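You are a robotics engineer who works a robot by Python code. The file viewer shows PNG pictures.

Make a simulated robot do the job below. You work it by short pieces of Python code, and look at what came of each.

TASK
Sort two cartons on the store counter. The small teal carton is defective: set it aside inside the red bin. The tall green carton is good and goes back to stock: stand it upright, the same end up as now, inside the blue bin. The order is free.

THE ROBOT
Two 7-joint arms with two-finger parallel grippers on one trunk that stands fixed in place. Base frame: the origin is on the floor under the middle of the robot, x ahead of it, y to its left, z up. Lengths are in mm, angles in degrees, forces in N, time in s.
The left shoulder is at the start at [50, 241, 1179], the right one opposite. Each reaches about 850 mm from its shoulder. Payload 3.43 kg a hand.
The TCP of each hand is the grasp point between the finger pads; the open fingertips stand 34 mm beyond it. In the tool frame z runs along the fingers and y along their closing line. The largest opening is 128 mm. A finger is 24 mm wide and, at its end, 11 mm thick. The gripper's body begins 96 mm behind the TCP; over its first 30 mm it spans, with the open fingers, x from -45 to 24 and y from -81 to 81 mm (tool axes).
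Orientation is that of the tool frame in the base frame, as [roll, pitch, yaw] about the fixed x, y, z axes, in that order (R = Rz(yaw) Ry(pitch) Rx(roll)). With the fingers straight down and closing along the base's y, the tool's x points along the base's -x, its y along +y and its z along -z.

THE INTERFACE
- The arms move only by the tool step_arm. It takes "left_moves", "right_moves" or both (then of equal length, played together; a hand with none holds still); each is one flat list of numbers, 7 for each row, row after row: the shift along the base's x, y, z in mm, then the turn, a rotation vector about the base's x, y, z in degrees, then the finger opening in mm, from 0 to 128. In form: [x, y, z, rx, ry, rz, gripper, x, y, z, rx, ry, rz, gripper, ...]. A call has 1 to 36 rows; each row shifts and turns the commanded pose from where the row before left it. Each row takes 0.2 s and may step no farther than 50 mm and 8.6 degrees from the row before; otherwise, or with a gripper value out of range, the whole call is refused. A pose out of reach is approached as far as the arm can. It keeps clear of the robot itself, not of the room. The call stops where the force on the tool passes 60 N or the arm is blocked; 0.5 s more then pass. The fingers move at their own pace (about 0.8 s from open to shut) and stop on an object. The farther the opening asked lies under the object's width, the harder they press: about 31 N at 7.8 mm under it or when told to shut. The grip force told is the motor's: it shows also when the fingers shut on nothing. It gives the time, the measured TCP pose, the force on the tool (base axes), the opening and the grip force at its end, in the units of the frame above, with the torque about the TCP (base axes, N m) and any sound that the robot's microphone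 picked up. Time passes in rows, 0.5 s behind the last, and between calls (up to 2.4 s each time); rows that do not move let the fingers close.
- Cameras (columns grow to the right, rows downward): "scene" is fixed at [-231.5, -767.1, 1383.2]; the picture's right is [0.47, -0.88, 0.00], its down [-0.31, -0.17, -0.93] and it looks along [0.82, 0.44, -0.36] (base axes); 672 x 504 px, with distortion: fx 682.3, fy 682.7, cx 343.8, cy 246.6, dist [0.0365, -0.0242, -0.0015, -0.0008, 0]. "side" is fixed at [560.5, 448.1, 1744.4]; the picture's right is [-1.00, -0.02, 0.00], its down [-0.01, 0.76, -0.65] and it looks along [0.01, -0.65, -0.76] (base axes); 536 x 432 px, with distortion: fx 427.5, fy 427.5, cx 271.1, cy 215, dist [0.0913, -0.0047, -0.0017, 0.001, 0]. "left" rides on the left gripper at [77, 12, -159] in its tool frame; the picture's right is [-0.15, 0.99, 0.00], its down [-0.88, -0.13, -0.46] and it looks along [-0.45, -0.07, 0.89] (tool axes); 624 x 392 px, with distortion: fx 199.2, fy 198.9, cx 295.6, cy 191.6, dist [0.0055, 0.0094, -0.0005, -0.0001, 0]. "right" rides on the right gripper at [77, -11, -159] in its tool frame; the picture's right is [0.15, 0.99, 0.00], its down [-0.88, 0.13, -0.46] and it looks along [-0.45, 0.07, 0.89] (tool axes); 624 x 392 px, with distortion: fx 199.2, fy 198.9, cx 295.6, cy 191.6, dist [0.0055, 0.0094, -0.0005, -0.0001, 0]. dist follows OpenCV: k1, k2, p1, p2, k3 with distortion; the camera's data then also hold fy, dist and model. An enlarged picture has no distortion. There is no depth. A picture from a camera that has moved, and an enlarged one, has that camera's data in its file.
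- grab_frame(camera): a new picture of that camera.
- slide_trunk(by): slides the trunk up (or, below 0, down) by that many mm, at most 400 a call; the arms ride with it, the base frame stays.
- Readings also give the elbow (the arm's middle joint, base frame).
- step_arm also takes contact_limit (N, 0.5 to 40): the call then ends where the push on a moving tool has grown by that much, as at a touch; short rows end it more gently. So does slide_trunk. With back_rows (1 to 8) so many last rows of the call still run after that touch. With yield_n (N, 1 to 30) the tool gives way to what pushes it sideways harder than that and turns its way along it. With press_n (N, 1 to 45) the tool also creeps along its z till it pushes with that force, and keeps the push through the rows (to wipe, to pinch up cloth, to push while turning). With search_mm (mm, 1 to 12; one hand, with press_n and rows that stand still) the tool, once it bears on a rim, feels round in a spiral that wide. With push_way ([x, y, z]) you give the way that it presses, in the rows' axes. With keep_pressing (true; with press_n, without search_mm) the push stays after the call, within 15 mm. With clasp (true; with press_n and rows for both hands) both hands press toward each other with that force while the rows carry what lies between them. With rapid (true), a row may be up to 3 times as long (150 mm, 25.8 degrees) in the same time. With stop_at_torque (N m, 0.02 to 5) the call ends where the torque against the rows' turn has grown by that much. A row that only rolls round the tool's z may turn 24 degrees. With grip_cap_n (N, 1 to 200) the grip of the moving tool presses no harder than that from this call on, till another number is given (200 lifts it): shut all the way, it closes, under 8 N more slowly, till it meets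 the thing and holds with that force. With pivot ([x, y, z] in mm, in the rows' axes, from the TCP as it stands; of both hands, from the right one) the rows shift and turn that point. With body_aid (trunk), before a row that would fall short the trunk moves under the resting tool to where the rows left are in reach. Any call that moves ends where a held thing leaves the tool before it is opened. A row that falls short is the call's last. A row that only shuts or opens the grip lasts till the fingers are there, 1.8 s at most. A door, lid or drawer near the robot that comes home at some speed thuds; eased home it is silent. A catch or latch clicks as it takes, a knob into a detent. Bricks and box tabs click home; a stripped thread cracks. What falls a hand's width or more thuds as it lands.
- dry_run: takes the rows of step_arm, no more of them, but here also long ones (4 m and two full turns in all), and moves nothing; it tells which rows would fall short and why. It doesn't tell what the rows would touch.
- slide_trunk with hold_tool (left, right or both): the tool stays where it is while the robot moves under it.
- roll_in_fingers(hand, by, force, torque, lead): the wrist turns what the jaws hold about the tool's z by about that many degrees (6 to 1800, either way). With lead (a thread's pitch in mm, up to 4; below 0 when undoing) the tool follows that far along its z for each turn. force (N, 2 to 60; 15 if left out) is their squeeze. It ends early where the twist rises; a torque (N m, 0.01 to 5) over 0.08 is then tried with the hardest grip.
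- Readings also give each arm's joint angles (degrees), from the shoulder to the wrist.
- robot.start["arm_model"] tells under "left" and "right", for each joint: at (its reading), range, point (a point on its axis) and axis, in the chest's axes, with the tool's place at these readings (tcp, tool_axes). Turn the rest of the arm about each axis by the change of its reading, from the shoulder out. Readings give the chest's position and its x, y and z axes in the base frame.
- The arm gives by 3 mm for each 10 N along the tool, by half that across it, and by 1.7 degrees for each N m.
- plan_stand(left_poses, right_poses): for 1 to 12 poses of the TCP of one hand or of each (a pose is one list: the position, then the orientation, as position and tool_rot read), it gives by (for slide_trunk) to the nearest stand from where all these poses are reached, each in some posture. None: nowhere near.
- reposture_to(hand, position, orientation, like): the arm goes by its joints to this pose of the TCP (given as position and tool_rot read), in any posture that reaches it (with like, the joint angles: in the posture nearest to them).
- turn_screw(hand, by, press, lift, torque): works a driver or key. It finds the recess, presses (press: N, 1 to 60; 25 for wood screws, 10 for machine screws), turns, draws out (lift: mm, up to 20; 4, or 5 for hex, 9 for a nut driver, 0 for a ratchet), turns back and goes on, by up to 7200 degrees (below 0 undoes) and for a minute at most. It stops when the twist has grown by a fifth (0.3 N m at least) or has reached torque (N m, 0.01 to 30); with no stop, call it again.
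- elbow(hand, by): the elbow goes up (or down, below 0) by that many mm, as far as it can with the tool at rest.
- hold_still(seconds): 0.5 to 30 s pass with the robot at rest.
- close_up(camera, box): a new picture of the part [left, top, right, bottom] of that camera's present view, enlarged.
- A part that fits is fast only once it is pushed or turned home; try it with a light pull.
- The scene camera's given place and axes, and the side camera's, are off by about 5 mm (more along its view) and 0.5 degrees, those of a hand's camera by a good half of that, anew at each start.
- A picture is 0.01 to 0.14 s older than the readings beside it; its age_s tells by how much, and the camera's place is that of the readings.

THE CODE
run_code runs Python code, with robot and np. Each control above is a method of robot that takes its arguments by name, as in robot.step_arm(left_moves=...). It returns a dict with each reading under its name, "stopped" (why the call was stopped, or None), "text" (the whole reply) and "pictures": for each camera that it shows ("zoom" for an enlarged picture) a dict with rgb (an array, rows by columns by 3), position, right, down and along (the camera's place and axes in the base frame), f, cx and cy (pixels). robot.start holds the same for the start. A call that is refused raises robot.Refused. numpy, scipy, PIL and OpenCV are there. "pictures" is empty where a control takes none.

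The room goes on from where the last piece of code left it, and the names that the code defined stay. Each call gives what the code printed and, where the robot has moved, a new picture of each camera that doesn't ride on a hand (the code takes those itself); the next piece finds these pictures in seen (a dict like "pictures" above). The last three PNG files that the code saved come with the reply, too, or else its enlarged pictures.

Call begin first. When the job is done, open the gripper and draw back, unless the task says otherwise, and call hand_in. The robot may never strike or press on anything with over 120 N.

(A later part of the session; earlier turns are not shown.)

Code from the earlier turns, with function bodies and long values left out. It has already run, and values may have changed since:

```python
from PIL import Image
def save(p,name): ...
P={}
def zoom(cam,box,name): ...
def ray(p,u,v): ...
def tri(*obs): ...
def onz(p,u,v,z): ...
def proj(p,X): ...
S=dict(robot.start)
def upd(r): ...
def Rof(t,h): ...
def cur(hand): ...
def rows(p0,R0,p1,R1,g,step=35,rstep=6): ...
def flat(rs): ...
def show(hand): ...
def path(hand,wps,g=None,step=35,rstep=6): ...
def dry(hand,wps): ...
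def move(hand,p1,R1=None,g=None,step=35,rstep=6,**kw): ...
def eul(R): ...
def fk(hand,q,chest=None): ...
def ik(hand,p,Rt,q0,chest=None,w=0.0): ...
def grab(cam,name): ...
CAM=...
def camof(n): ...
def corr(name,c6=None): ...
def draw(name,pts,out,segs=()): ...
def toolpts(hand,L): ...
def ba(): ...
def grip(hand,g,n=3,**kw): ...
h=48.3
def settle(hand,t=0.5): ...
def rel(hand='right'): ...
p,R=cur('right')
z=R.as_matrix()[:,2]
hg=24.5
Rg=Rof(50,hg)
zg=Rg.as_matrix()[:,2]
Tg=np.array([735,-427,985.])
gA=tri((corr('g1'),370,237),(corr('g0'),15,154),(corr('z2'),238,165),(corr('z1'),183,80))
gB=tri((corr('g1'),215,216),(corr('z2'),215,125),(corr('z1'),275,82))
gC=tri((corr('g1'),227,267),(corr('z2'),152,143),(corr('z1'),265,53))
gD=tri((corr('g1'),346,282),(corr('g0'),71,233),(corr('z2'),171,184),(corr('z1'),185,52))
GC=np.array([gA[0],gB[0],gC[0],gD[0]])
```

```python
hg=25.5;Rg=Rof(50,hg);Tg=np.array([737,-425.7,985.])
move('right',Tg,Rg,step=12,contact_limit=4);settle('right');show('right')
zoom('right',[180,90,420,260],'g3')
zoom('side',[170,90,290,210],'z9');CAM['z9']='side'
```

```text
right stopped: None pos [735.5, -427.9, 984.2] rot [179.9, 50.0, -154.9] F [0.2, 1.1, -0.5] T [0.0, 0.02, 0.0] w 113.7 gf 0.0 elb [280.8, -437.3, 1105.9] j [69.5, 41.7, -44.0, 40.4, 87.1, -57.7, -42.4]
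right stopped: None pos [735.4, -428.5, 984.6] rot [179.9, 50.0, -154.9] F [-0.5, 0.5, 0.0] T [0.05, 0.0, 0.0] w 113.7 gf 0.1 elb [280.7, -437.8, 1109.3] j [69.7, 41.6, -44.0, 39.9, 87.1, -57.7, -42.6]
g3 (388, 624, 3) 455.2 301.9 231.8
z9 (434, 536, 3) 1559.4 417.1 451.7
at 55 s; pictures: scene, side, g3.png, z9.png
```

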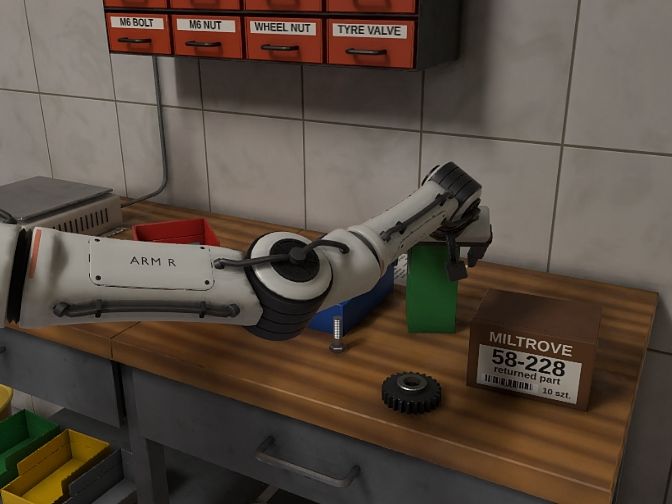

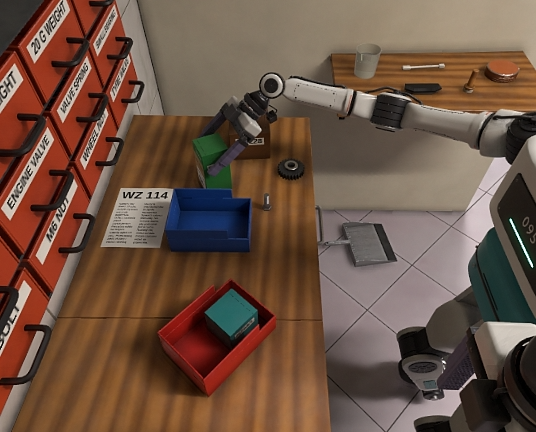

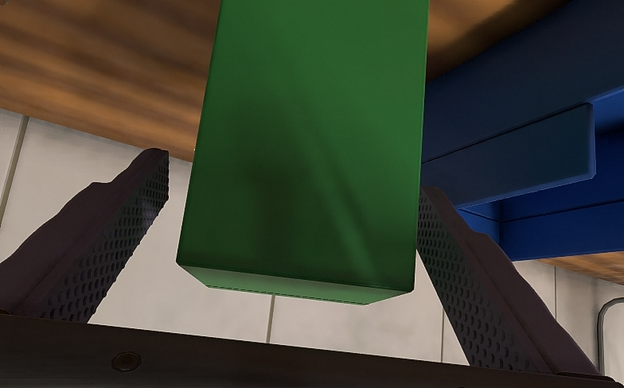

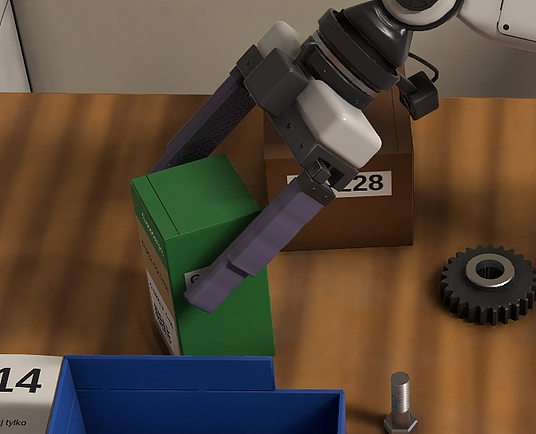

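```python
move('right',Tg,Rg,step=5);settle('right')
grip('right',0,n=5,grip_cap_n=24)
zoom('right',[180,90,420,260],'g4')
pg2,Rg2=cur('right')
if 68<S['right_width']<80:
    move('right',pg2+[0,0,25],step=8)
    settle('right',0.8);show('right')
    zoom('right',[180,90,420,260],'g5')
    zoom('side',[170,90,290,210],'z9')
```

```text
right stopped: None pos [737.4, -425.9, 985.3] rot [179.9, 50.0, -154.3] F [-0.6, -0.8, 0.3] T [-0.01, 0.02, 0.01] w 113.7 gf 0.1 elb [285.3, -434.7, 1111.4] j [70.3, 40.9, -44.0, 39.0, 87.2, -58.1, -43.4]
right stopped: None pos [738.7, -425.2, 985.6] rot [179.9, 49.9, -154.5] F [-0.8, -0.7, -0.9] T [0.0, -0.02, 0.05] w 74.8 gf 21.9 elb [283.1, -434.4, 1107.8] j [70.1, 41.0, -44.0, 39.3, 87.0, -58.0, -43.1]
g4 (388, 624, 3) 455.2 301.9 231.8
right stopped: None pos [738.7, -425.8, 1009.5] rot [179.9, 49.9, -154.5] F [-0.5, 0.5, -1.9] T [0.02, -0.01, 0.03] w 74.8 gf 22.2 elb [286.5, -437.7, 1121.4] j [72.6, 41.3, -44.0, 39.8, 85.9, -60.3, -41.4]
right stopped: None pos [738.8, -425.4, 1009.2] rot [179.9, 49.9, -154.5] F [0.1, -0.1, -1.2] T [-0.02, 0.0, 0.03] w 74.8 gf 21.9 elb [286.5, -435.1, 1118.9] j [72.6, 41.3, -44.0, 39.9, 85.9, -60.3, -41.3]
g5 (388, 624, 3) 455.2 301.9 231.8
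z9 (434, 536, 3) 1559.4 417.1 451.7
at 61 s; pictures: scene, side, g4.png, g5.png, z9.png
```

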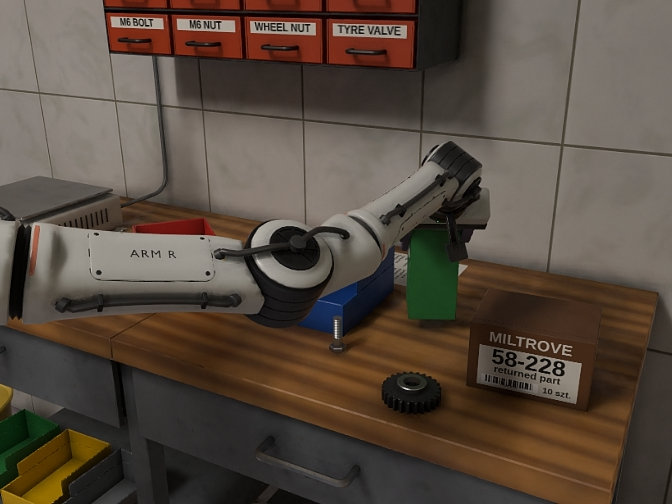

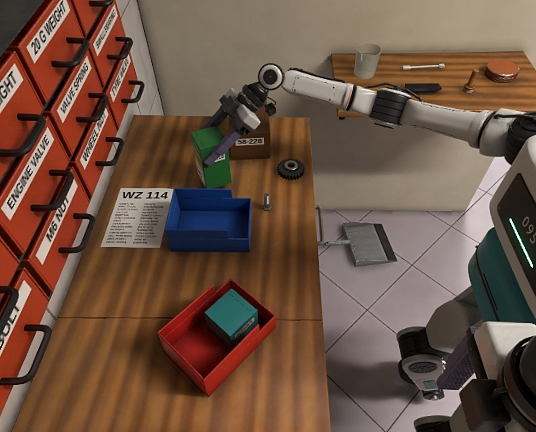

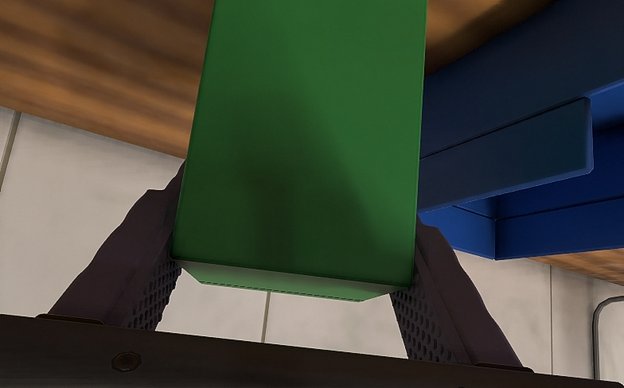

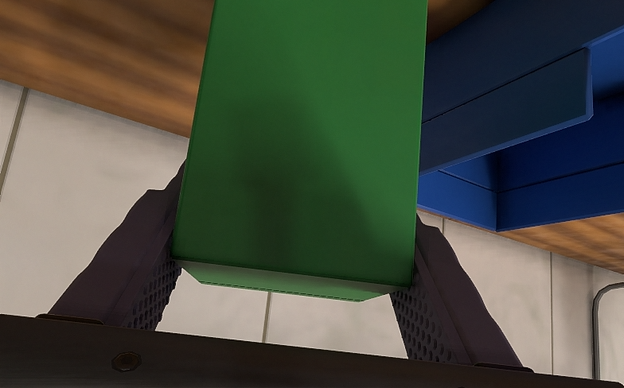

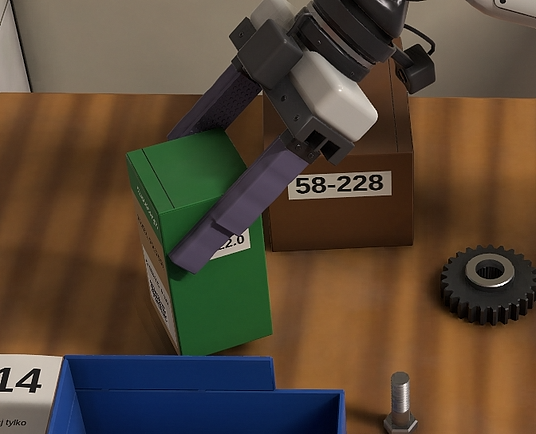

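```python
move('right',(733,-426,1108),Rof(50,hg),step=20)
if S['right_position'][2]>1100:
    move('right',(728,-253.5,1108),Rof(50,0),step=18,rstep=3);settle('right');show('right')
grab('right','r6')
zoom('right',[170,20,430,250],'g6')
zoom('side',[150,130,290,270],'z10');CAM['z10']='side'
```

```text
right stopped: None pos [731.3, -423.9, 1107.9] rot [179.9, 50.4, -154.4] F [-0.1, -0.9, -1.7] T [0.0, 0.03, -0.02] w 74.8 gf 21.3 elb [289.0, -440.3, 1162.7] j [83.8, 42.6, -47.3, 41.3, 84.7, -68.5, -35.1]
right stopped: None pos [729.2, -254.6, 1109.7] rot [179.8, 49.8, -179.9] F [0.4, 0.3, -1.4] T [-0.02, 0.01, 0.0] w 74.8 gf 21.5 elb [311.2, -403.9, 1151.5] j [81.8, 35.1, -59.7, 76.0, 48.0, -71.3, 35.1]
right stopped: None pos [729.1, -255.1, 1109.8] rot [179.8, 49.8, -179.9] F [-0.3, 0.0, -1.1] T [-0.01, -0.04, 0.01] w 74.8 gf 21.7 elb [310.0, -404.2, 1149.0] j [81.7, 35.2, -59.7, 76.0, 48.1, -71.3, 35.0]
g6 (388, 624, 3) 338.4 304.5 289.0
z10 (434, 536, 3) 1329.6 425.6 262.9
at 66 s; pictures: scene, side, r6.png, g6.png, z10.png
```

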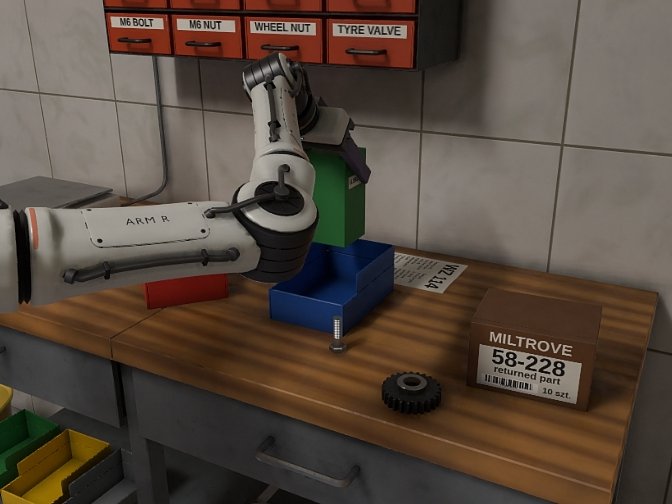

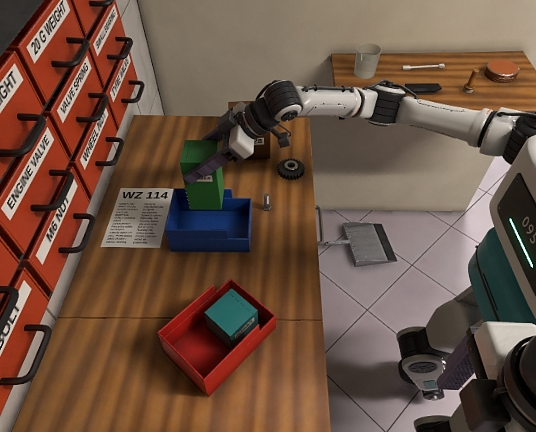

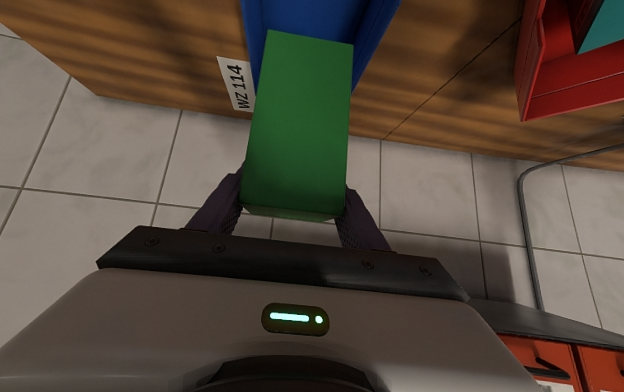

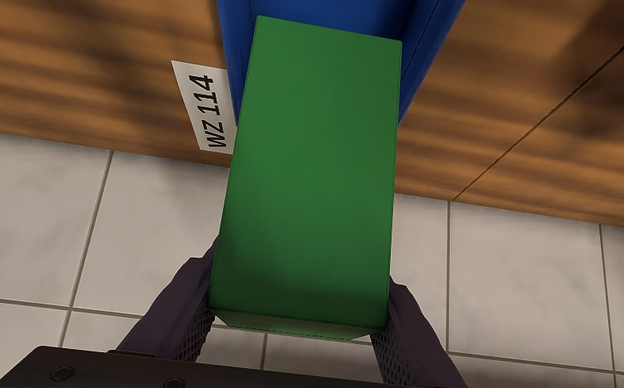

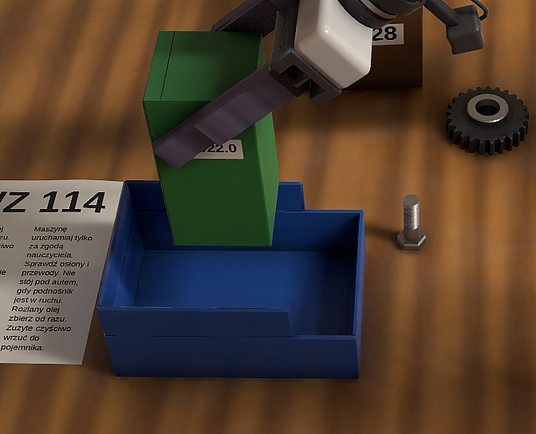

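```python
move('right',(727,-254,1002),Rof(50,0),step=12,contact_limit=4)
if not S['stopped']:
    p,R=cur('right')
    move('right',(p[0],p[1],983),step=2,contact_limit=3)
settle('right');show('right')
zoom('right',[170,20,430,250],'g7')
zoom('side',[150,130,290,270],'z10')
```

```text
right stopped: None pos [724.9, -253.8, 1001.6] rot [-179.5, 50.0, -179.9] F [0.1, 0.5, -1.0] T [-0.03, 0.02, -0.02] w 74.8 gf 21.6 elb [294.3, -416.1, 1102.2] j [70.3, 37.2, -63.0, 79.7, 39.7, -61.9, 42.2]
right stopped: stopped in row 8 (right hand): the force on the tool changed by as much as was asked; the commanded pose now lies on the row's line, as far along as the tool got pos [726.8, -253.8, 989.3] rot [-179.6, 50.0, -180.0] F [0.1, -0.8, 0.2] T [0.01, 0.02, 0.03] w 74.8 gf 22.0 elb [293.8, -409.8, 1096.2] j [69.3, 36.7, -63.1, 78.5, 39.0, -60.5, 42.2]
  >> stopped in row 8 (right hand): the force on the tool changed by as much as was asked; the commanded pose now lies on the row's line, as far along as the tool got
right stopped: None pos [726.8, -253.8, 989.3] rot [-179.6, 50.0, -180.0] F [-0.6, -0.8, 0.8] T [0.02, 0.04, -0.01] w 74.8 gf 21.4 elb [293.8, -409.8, 1096.2] j [69.3, 36.7, -63.1, 78.5, 39.0, -60.5, 42.2]
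g7 (388, 624, 3) 338.4 304.5 289.0
z10 (434, 536, 3) 1329.6 425.6 262.9
at 73 s; pictures: scene, side, g7.png, z10.png
```

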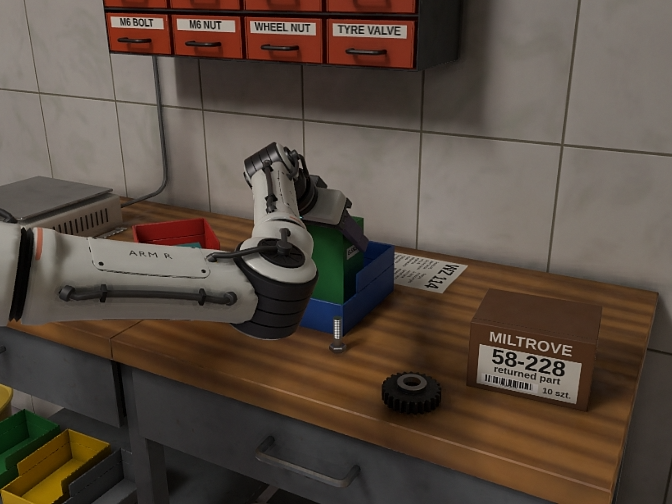

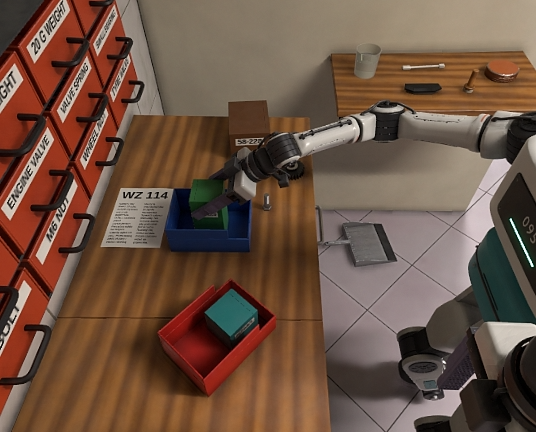

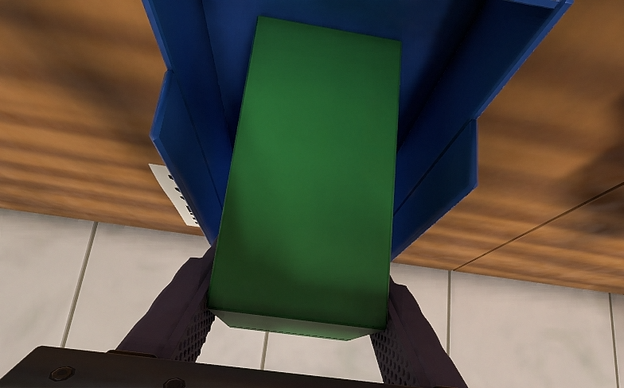

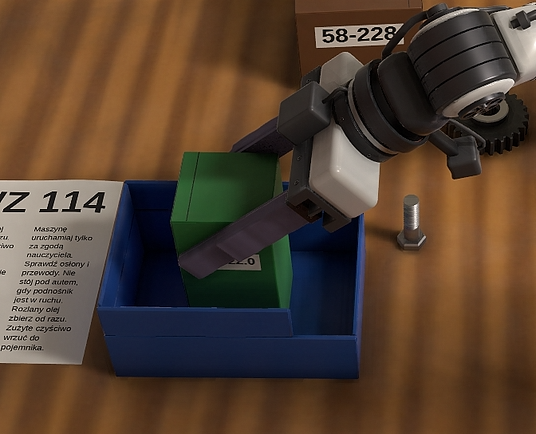

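```python
grip('right',84,n=3)
grip('right',106,n=3)
p,R=cur('right');z=R.as_matrix()[:,2]
if S['right_width']>100:
    move('right',p-60*z+[0,0,45],step=12,contact_limit=4)
    if not S['stopped']:
        zoom('right',[170,20,430,250],'g8')
        move('right',(600,-270,1140),Rof(45,0),g=128,step=25)
        dry('right',[((450,-400,1200),Rof(25,0))])
zoom('side',[150,130,290,270],'z10')
```

```text
right stopped: None pos [726.8, -253.7, 989.2] rot [-179.6, 50.0, -180.0] F [0.2, -0.7, -1.4] T [0.01, 0.02, 0.02] w 84.0 gf 0.0 elb [293.8, -409.8, 1096.2] j [69.3, 36.7, -63.1, 78.5, 39.0, -60.5, 42.2]
right stopped: None pos [726.8, -253.7, 989.2] rot [-179.6, 50.0, -180.0] F [0.0, -0.4, 0.2] T [0.01, -0.02, 0.0] w 105.7 gf 0.1 elb [293.8, -409.8, 1096.2] j [69.3, 36.7, -63.1, 78.5, 39.0, -60.5, 42.2]
right stopped: None pos [680.5, -253.9, 1073.6] rot [-179.6, 50.0, -180.0] F [0.6, -1.3, 0.3] T [0.02, 0.03, -0.01] w 105.7 gf 0.1 elb [285.1, -434.0, 1121.4] j [74.3, 42.2, -58.7, 92.0, 44.0, -73.7, 43.4]
g8 (388, 624, 3) 338.4 304.5 289.0
right stopped: None pos [601.2, -271.2, 1140.5] rot [-179.9, 44.8, 179.9] F [0.2, 0.3, -0.2] T [-0.02, 0.01, 0.0] w 128.0 gf 0.0 elb [264.0, -466.9, 1159.5] j [81.5, 49.5, -54.3, 104.3, 57.0, -89.3, 44.4]
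every row is in reach
z10 (434, 536, 3) 1329.6 425.6 262.9
at 81 s; pictures: scene, side, g8.png, z10.png
```

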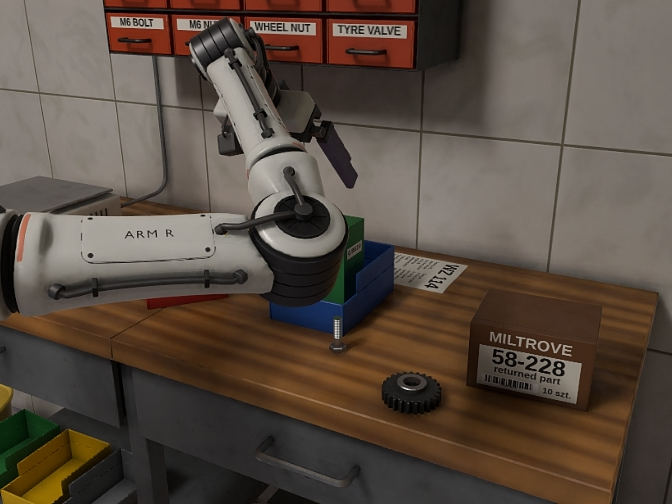

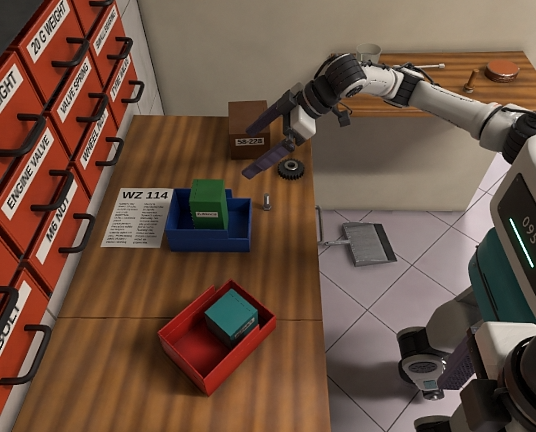

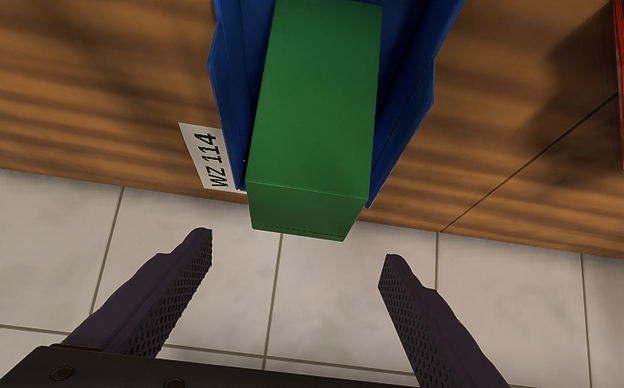

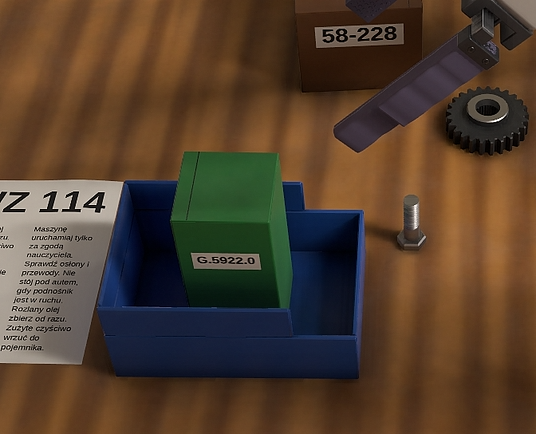

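```python
move('right',(450,-400,1200),Rof(25,0),step=30)
settle('right',3);show('right')
grab('right','r7')
zoom('side',[140,90,330,400],'zf')
s=robot.grab_frame(camera='side')['pictures']['side']
Image.fromarray(np.hstack([P['side0']['rgb'],s['rgb'],np.clip(np.abs(s['rgb'].astype(int)-P['side0']['rgb'].astype(int))*3,0,255)]).astype('uint8')).save('cmp.png')
```

```text
right stopped: None pos [448.9, -397.6, 1199.7] rot [179.7, 25.3, -179.8] F [0.0, 0.8, -0.2] T [-0.01, -0.01, -0.02] w 128.0 gf 0.1 elb [173.1, -527.8, 1205.8] j [98.2, 69.4, -52.6, 102.7, 89.1, -112.0, 31.1]
right stopped: None pos [449.2, -397.4, 1199.6] rot [179.7, 25.3, -179.8] F [0.1, -0.4, 0.5] T [-0.01, 0.0, 0.0] w 128.0 gf 0.1 elb [173.1, -527.8, 1205.8] j [98.2, 69.3, -52.6, 102.7, 89.0, -112.0, 31.1]
zf (434, 536, 3) 606.0 318.5 175.4
at 86 s; pictures: scene, side, r7.png, zf.png, cmp.png
```

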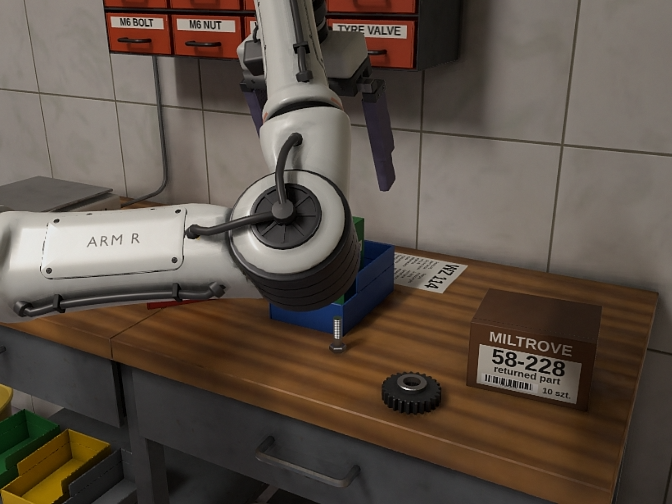

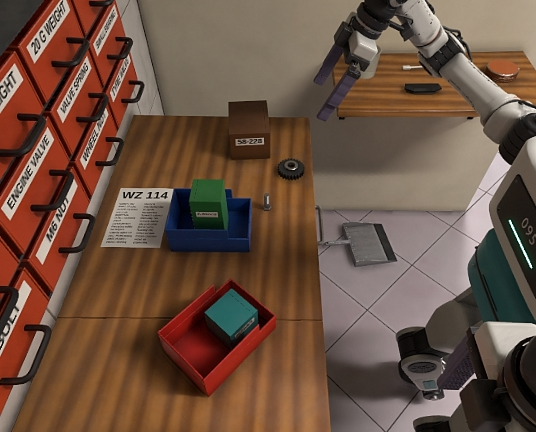

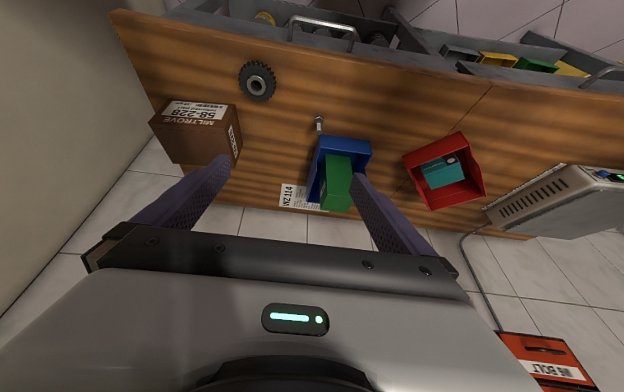

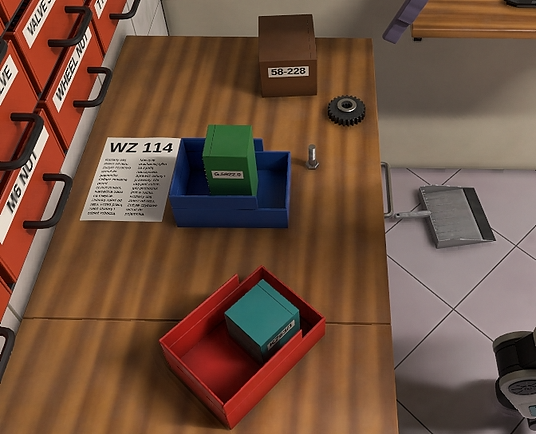

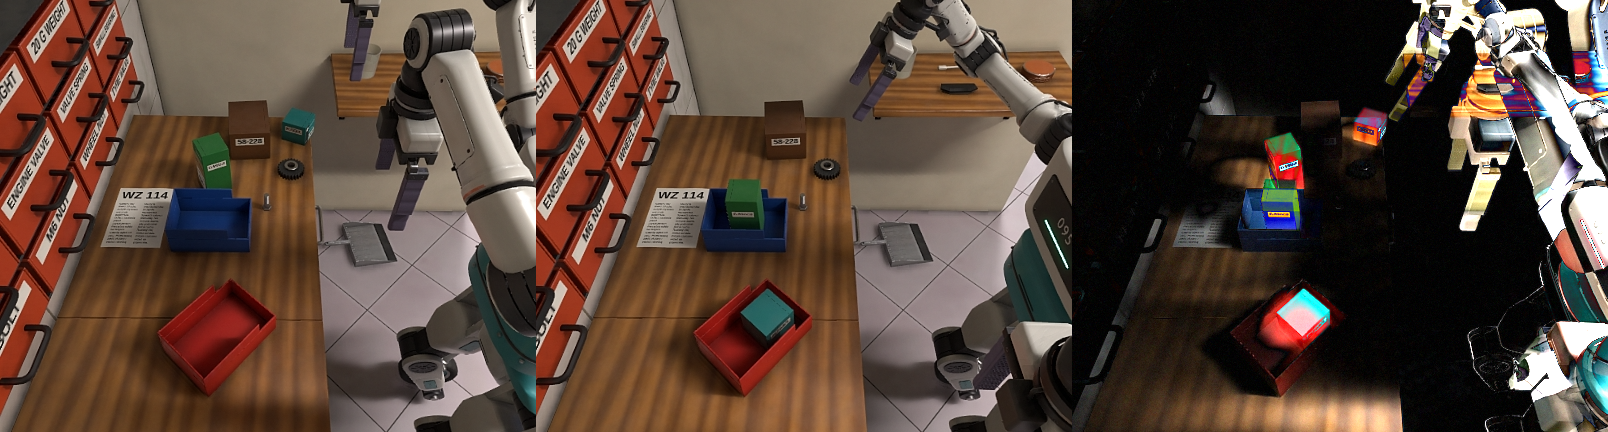

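Request:
hand_in()

```text
Handed in.
```

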